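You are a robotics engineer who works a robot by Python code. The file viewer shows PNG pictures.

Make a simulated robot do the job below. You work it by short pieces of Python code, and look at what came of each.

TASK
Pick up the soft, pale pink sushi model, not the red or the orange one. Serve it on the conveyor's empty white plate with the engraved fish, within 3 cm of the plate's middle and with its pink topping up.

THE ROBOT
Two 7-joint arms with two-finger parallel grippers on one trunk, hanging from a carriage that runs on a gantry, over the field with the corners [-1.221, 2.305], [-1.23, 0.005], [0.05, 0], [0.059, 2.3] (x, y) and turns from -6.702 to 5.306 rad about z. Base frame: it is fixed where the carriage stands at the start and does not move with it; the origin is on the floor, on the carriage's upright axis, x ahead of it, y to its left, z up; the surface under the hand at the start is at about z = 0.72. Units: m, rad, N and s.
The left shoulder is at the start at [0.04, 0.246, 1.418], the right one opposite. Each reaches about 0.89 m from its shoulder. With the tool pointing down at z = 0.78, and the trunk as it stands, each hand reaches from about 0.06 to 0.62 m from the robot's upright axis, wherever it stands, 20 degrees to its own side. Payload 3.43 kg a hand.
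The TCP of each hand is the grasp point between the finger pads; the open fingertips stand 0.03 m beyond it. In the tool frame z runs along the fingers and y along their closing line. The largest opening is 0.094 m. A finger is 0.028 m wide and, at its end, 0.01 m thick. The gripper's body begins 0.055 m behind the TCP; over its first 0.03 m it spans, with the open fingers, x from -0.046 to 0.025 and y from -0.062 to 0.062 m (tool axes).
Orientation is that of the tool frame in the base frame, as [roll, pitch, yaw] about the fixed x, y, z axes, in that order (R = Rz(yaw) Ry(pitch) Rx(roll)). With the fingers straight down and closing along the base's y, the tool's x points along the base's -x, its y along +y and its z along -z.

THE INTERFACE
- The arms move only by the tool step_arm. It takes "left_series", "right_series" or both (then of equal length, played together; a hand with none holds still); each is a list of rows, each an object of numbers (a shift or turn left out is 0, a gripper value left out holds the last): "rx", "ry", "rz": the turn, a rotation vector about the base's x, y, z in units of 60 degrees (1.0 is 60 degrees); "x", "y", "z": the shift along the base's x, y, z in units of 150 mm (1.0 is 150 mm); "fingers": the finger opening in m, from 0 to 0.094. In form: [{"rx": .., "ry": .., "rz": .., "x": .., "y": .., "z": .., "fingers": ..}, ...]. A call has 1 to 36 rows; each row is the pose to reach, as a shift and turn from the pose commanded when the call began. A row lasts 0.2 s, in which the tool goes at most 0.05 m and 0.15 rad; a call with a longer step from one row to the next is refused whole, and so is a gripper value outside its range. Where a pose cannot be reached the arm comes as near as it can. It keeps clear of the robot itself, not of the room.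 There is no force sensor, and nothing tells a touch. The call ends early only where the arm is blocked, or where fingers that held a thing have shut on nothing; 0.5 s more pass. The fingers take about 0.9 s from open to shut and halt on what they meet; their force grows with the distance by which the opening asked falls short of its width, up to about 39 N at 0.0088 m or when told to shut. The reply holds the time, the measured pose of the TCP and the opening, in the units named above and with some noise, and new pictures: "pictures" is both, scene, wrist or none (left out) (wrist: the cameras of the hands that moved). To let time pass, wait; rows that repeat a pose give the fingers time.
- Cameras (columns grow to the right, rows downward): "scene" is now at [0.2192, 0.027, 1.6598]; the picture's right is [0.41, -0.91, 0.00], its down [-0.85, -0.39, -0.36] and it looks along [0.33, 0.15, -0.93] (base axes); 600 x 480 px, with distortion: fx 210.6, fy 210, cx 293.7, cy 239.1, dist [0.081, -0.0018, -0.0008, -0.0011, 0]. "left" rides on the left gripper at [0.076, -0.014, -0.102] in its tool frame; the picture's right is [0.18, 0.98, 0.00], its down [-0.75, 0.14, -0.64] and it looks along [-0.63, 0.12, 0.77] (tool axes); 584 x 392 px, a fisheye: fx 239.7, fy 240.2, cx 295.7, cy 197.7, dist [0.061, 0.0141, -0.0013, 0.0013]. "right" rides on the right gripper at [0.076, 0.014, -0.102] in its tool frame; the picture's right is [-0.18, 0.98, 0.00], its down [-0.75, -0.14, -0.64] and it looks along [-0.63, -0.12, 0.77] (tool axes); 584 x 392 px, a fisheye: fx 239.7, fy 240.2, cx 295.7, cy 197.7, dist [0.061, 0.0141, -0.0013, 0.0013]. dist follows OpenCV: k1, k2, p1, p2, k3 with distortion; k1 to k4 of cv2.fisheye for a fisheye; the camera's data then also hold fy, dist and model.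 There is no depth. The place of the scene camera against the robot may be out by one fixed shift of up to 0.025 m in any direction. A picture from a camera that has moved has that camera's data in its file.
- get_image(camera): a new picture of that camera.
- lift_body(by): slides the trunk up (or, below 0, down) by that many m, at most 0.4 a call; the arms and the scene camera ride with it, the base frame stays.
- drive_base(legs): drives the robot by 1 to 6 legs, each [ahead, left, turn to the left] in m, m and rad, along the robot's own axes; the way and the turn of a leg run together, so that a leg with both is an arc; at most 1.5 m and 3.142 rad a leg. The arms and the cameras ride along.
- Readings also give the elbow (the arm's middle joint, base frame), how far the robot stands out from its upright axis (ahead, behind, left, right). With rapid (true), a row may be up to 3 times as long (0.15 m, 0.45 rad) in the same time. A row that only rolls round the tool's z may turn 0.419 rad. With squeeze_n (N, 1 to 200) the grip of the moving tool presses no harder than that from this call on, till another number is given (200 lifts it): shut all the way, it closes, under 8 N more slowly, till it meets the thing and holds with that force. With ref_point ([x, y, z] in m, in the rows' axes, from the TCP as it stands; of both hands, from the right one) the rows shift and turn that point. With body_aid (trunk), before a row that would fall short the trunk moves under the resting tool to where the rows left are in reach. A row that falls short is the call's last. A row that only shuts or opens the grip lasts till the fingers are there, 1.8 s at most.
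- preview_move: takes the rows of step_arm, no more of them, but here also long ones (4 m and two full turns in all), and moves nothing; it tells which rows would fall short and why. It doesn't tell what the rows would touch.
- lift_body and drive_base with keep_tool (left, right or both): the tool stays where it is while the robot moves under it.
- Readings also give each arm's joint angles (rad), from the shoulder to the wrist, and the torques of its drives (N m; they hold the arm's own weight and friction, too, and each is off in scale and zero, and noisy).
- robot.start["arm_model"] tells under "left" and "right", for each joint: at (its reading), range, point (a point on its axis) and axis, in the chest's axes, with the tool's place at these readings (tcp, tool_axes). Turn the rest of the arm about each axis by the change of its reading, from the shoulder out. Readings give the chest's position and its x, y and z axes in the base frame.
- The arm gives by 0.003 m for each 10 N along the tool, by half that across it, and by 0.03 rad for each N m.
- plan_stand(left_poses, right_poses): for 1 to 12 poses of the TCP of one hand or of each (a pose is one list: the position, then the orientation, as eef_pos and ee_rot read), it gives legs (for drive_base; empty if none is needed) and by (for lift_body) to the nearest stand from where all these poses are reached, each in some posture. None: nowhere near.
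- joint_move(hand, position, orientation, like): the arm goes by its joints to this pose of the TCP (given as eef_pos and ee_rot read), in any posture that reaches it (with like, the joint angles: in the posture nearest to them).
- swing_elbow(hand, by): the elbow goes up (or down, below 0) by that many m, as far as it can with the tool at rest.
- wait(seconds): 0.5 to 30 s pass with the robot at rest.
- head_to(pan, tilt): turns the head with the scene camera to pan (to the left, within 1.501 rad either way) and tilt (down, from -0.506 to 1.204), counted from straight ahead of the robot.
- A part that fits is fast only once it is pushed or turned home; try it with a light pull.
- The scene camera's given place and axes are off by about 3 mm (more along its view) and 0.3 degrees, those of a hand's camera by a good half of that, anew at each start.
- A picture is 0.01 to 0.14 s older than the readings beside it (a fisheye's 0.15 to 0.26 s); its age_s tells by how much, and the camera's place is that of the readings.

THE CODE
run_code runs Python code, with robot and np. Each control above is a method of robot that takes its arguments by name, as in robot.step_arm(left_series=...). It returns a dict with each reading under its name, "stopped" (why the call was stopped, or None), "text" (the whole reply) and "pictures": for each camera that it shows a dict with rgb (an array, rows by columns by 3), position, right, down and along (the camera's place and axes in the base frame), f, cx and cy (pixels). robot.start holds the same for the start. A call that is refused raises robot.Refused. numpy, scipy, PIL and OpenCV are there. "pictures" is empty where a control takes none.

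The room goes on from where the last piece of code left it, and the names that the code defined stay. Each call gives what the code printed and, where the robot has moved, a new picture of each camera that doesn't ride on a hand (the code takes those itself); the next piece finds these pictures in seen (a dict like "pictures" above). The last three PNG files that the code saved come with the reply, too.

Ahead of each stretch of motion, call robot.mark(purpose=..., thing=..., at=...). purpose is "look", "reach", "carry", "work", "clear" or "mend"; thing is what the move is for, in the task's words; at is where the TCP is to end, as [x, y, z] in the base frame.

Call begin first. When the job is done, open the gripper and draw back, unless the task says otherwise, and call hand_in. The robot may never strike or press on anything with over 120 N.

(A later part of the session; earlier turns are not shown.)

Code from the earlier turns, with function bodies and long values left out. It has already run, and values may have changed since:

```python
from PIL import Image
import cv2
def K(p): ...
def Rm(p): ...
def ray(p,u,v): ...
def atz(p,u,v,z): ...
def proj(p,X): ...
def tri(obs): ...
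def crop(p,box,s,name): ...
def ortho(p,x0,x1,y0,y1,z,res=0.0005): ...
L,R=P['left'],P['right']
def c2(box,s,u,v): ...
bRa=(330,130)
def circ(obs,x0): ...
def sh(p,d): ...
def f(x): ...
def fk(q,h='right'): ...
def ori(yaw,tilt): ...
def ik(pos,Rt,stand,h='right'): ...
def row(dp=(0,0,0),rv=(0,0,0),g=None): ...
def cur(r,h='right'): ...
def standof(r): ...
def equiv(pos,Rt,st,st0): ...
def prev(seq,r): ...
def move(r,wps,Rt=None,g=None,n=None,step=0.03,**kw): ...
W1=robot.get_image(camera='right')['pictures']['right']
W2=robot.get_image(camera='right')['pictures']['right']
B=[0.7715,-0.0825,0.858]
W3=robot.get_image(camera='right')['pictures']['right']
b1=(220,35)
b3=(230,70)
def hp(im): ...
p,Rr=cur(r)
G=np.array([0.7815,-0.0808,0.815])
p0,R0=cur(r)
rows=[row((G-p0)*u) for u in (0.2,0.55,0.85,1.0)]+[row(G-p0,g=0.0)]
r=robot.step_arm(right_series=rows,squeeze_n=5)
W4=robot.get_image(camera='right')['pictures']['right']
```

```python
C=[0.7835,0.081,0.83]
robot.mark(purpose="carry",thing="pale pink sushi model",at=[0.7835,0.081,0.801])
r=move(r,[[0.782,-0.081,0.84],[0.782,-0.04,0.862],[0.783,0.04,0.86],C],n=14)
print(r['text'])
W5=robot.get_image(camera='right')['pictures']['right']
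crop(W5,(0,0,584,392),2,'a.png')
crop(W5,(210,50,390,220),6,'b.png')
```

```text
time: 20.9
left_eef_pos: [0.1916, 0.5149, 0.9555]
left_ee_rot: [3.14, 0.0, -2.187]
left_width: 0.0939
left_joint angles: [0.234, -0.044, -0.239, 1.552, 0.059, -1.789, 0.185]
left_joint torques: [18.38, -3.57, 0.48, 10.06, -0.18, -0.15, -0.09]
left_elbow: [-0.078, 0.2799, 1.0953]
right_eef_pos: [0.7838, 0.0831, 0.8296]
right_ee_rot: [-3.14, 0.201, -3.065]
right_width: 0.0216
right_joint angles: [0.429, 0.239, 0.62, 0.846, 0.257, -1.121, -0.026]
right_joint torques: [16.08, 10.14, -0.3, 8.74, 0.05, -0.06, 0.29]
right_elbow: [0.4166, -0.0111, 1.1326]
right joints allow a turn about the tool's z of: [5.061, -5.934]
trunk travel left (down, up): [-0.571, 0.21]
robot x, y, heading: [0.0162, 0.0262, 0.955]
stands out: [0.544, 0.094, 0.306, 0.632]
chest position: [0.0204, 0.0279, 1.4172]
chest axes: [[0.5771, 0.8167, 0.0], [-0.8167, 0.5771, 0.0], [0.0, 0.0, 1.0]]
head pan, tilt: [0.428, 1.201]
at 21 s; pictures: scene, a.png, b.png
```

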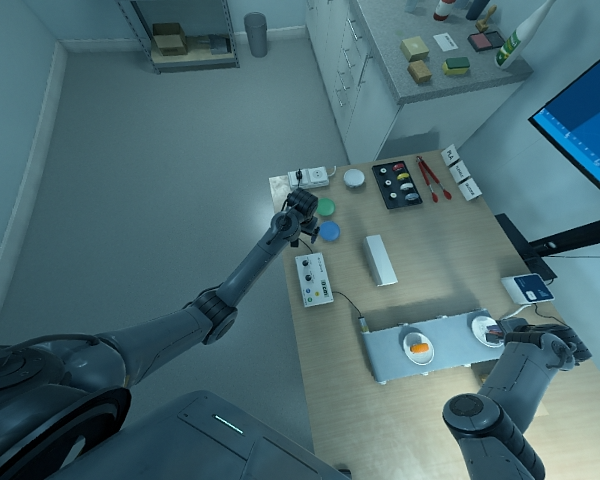

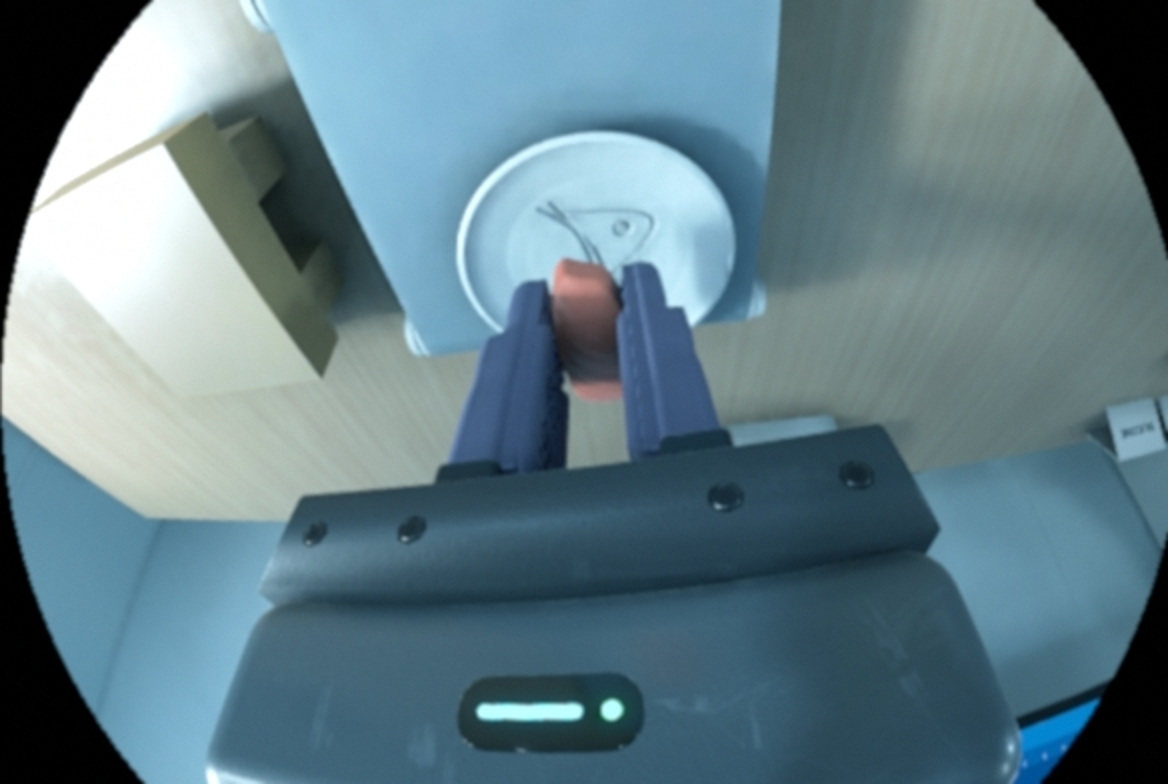

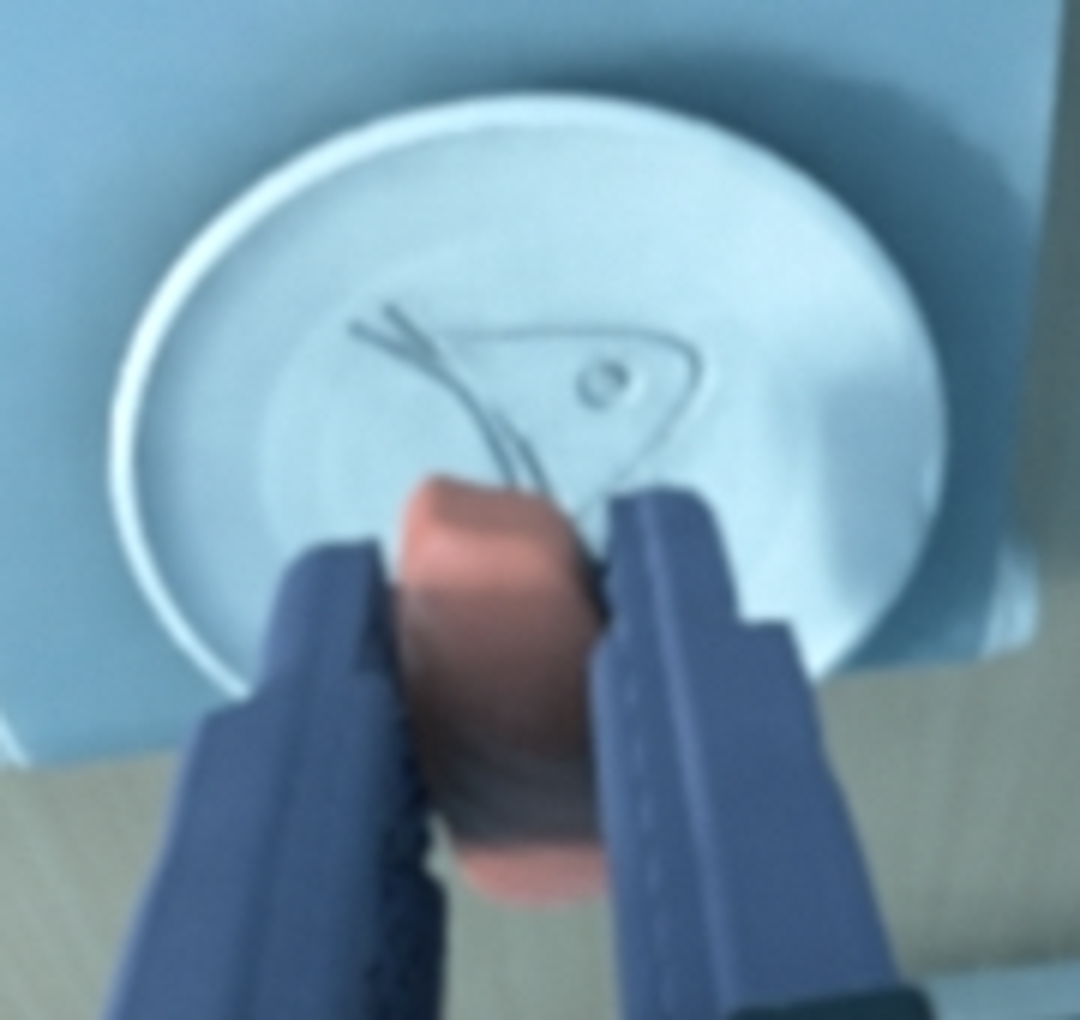

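```python
b5=(210,50);z2=lambda u,v:c2((0,0),2,u,v)
print('eye',tri([(W5,*c2(b5,6,604,384)),(W3,*c2((410,55),8,562,408)),(W1,*c2((385,70),10,580,372)),(W4,*z2(1035,247))]))
print('head',tri([(W5,*c2(b5,6,697,355)),(W3,*c2((410,55),8,637,372)),(W1,*c2((385,70),10,637,343)),(W4,*z2(1056,240))]))
print('fin',tri([(W5,*c2(b5,6,350,326)),(W3,*c2((410,55),8,398,316)),(W1,*c2((385,70),10,388,295))]))
print('nl',tri([(W5,*z2(163,143)),(W1,*c2(b1,8,884,152)),(W3,*z2(675,49)),(W4,*z2(710,33))]))
print('fl',tri([(W5,*z2(322,378)),(W1,*c2(b1,8,884,908)),(W3,*z2(673,318))]))
rim5=[c2(b5,6,*q) for q in [(545,90),(108,460),(948,435),(235,195),(820,190),(160,620),(885,615),(385,118),(700,120)]]
rim3=[c2((410,55),8,*q) for q in [(600,117),(104,600),(828,350),(335,816),(300,255),(160,750),(640,700),(770,540),(765,185)]]
print(circ([(W5,rim5),(W3,rim3)],[.786,.08,.777,.05]))
```

```text
eye (array([0.77885588, 0.09730263, 0.76837176]), [array([0.2, 0.1]), array([ 1.5, -1.6]), array([-1. ,  1.4]), array([-0.5, -0.4])])
head (array([0.77542272, 0.10774162, 0.76726031]), [array([-0.9, -1.4]), array([ 0.9, -0.4]), array([0.6, 1.6]), array([-1.5, -0.9])])
fin (array([0.76858051, 0.06880245, 0.76628984]), [array([0.2, 0.3]), array([ 0.3, -1.6]), array([-0.3,  1. ])])
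nl (array([ 0.70824544, -0.04691934,  0.77684509]), [array([ 0.2, -0.4]), array([0.6, 1.9]), array([-1.2, -2.3]), array([ 0.1, -0.3])])
fl (array([ 0.83017158, -0.04753624,  0.77514665]), [array([-0.1, -0.2]), array([0.5, 0.9]), array([-0.7, -1. ])])
(array([0.79252438, 0.08696735, 0.7721148 , 0.0511811 ]), array([ 1. ,  0.1,  0.4,  0.9,  0.3,  0. , -0.1,  0.6,  0.7, -0.6,  0.5,
       -0.8, -0.4, -1.5, -0.2,  1.1, -0.5, -1.3]))
at 21 s; pictures: none, as the robot has not moved
```

```python
D=np.array([0.7865,0.0845,0.8022])
robot.mark(purpose="carry",thing="pale pink sushi model",at=D.tolist())
p0,R0=cur(r)
r=robot.step_arm(right_series=[row((D-p0)*u) for u in (0.25,0.6,0.85,0.96,1.0)])
print(r['text'])
W6=robot.get_image(camera='right')['pictures']['right']
crop(W6,(210,50,390,220),6,'b.png')
```

```text
time: 22.5
left_eef_pos: [0.1919, 0.515, 0.9555]
left_ee_rot: [3.14, 0.0, -2.187]
left_width: 0.0939
left_joint angles: [0.234, -0.045, -0.239, 1.552, 0.059, -1.789, 0.185]
left_joint torques: [18.53, -3.17, 0.38, 10.14, -0.15, -0.14, -0.1]
left_elbow: [-0.078, 0.2799, 1.0953]
right_eef_pos: [0.7858, 0.0839, 0.8024]
right_ee_rot: [-3.14, 0.201, -3.065]
right_width: 0.0216
right_joint angles: [0.487, 0.276, 0.627, 0.66, 0.222, -0.998, -0.002]
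right_joint torques: [15.04, 9.63, -0.8, 7.75, -0.05, -0.09, 0.23]
right_elbow: [0.4357, -0.0036, 1.1434]
right joints allow a turn about the tool's z of: [5.061, -5.934]
trunk travel left (down, up): [-0.571, 0.21]
robot x, y, heading: [0.0162, 0.0262, 0.955]
stands out: [0.544, 0.094, 0.306, 0.633]
chest position: [0.0206, 0.0279, 1.4172]
chest axes: [[0.5771, 0.8167, 0.0001], [-0.8167, 0.5771, -0.0001], [-0.0002, 0.0, 1.0]]
head pan, tilt: [0.428, 1.201]
at 22 s; pictures: scene, b.png
```

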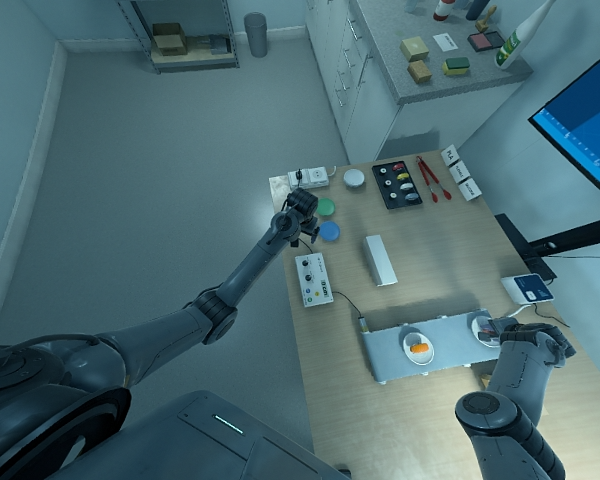

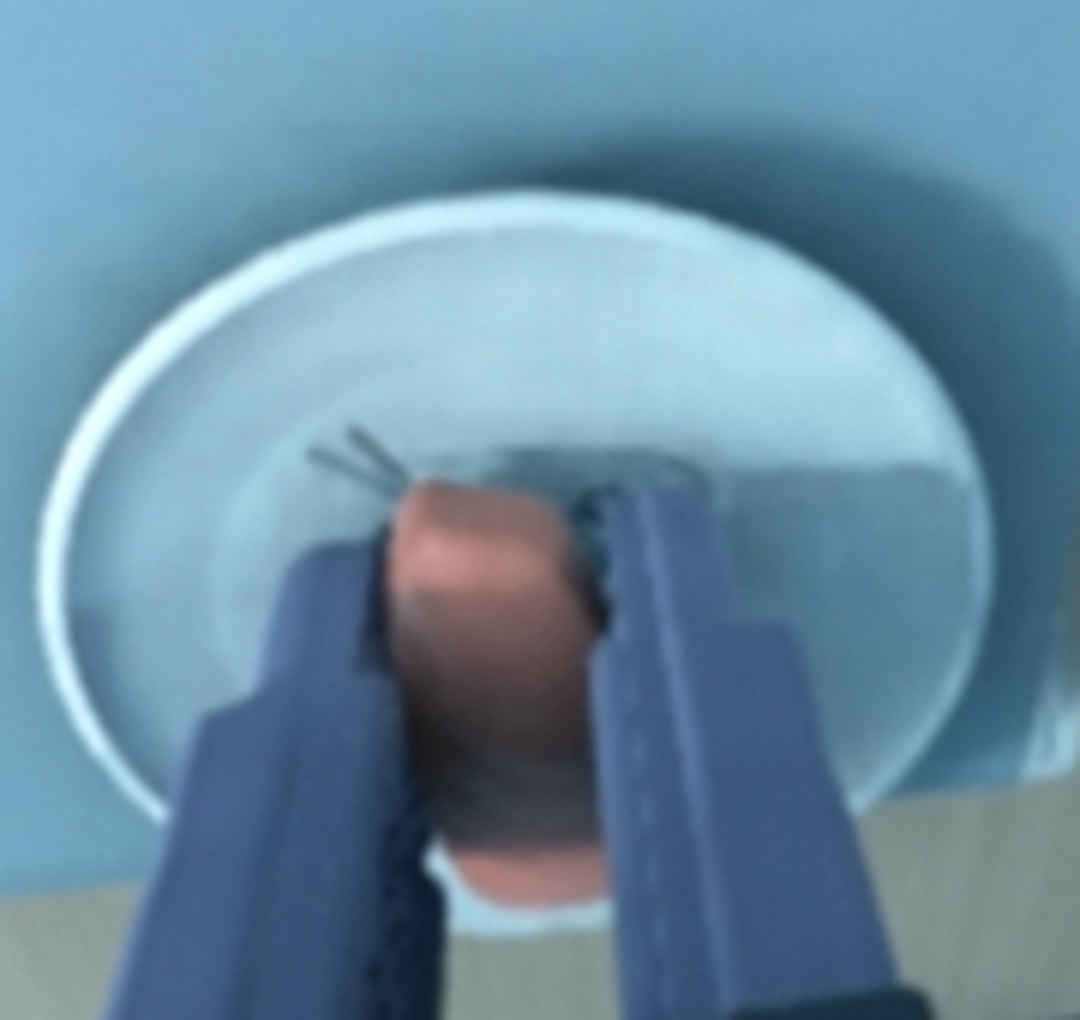

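```python
p0,R0=cur(r)
E=p0+[-0.05,0,0.125]
robot.mark(purpose="clear",thing="pale pink sushi model",at=E.tolist())
rows=[row(g=0.04),row((-0.001,0,0.006),g=0.04),row((-0.004,0,0.024),g=0.044),row((-0.011,0,0.052),g=0.055),row((-0.024,0,0.084),g=0.075),row((-0.04,0,0.111),g=0.094),row(E-p0,g=0.094)]
r=robot.step_arm(right_series=rows)
print(r['text'])
W7=robot.get_image(camera='right')['pictures']['right']
crop(W7,(0,0,584,392),2,'a.png')
Image.fromarray(np.hstack([ortho(W7,0.72,0.86,0.015,0.155,z,0.00025) for z in (0.774,0.79)])).save('b.png')
Se=robot.get_image(camera='scene')['pictures']['scene']
crop(Se,(350,260,570,430),5,'c.png')
```

```text
time: 24.9
left_eef_pos: [0.1919, 0.515, 0.9556]
left_ee_rot: [3.14, 0.0, -2.187]
left_width: 0.0939
left_joint angles: [0.234, -0.045, -0.239, 1.552, 0.059, -1.789, 0.185]
left_joint torques: [17.97, -2.54, 0.19, 10.27, -0.13, -0.13, -0.07]
left_elbow: [-0.078, 0.2799, 1.0953]
right_eef_pos: [0.7359, 0.0844, 0.9291]
right_ee_rot: [3.141, 0.205, -3.063]
right_width: 0.094
right_joint angles: [0.222, 0.173, 0.49, 1.417, 0.4, -1.496, -0.035]
right_joint torques: [13.69, 9.89, 0.79, 8.52, -0.21, -0.08, 0.29]
right_elbow: [0.3635, -0.0429, 1.1007]
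right joints allow a turn about the tool's z of: [5.411, -5.236]
trunk travel left (down, up): [-0.571, 0.21]
robot x, y, heading: [0.0162, 0.0262, 0.955]
stands out: [0.544, 0.094, 0.306, 0.602]
chest position: [0.0205, 0.0279, 1.4172]
chest axes: [[0.5771, 0.8167, 0.0001], [-0.8167, 0.5771, 0.0], [-0.0001, 0.0, 1.0]]
head pan, tilt: [0.428, 1.201]
at 25 s; pictures: scene, a.png, b.png, c.png
```

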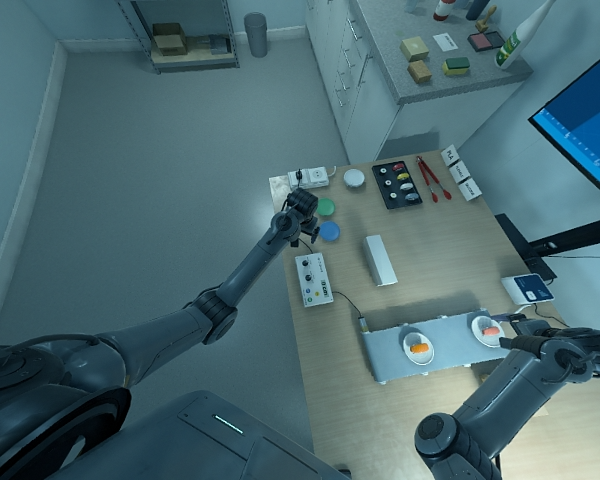

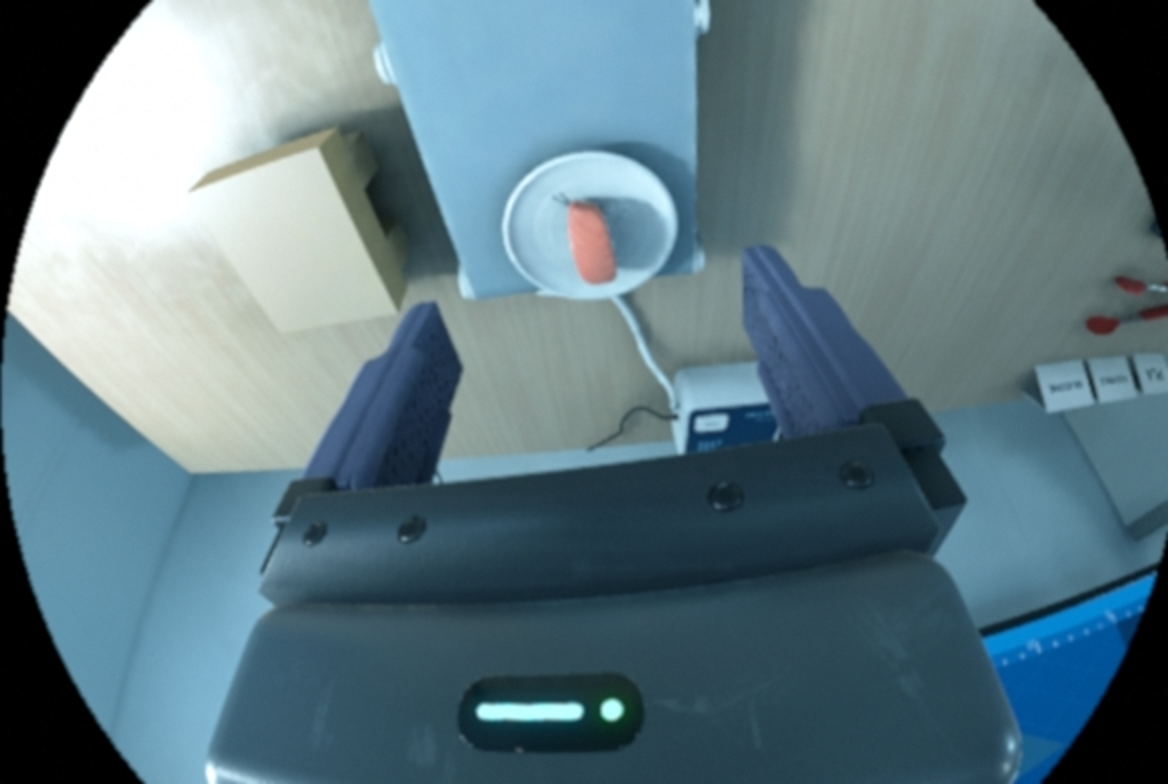

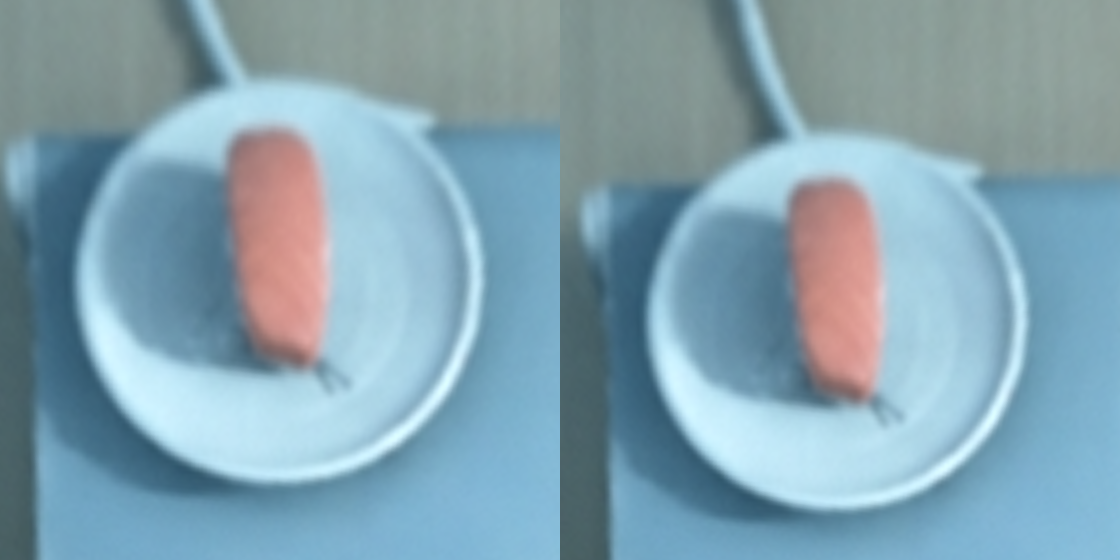

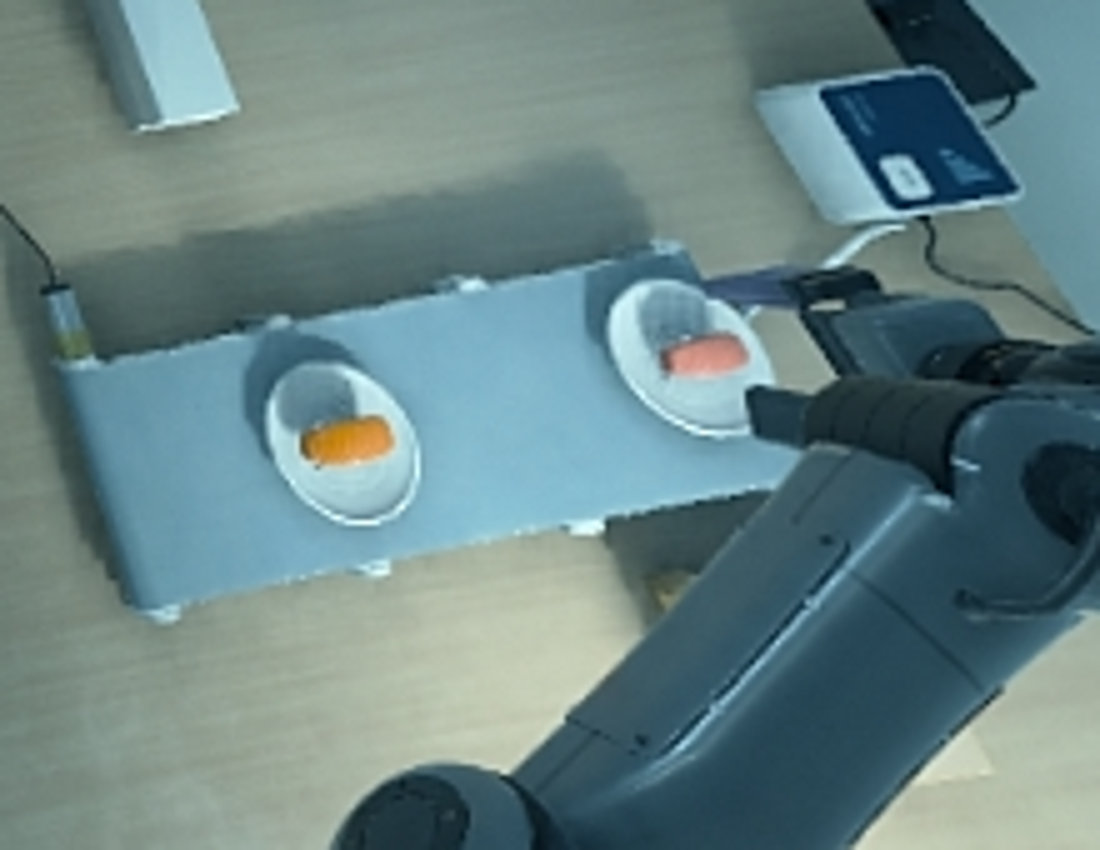

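Request:
hand_in()

```text
Handed in.
```

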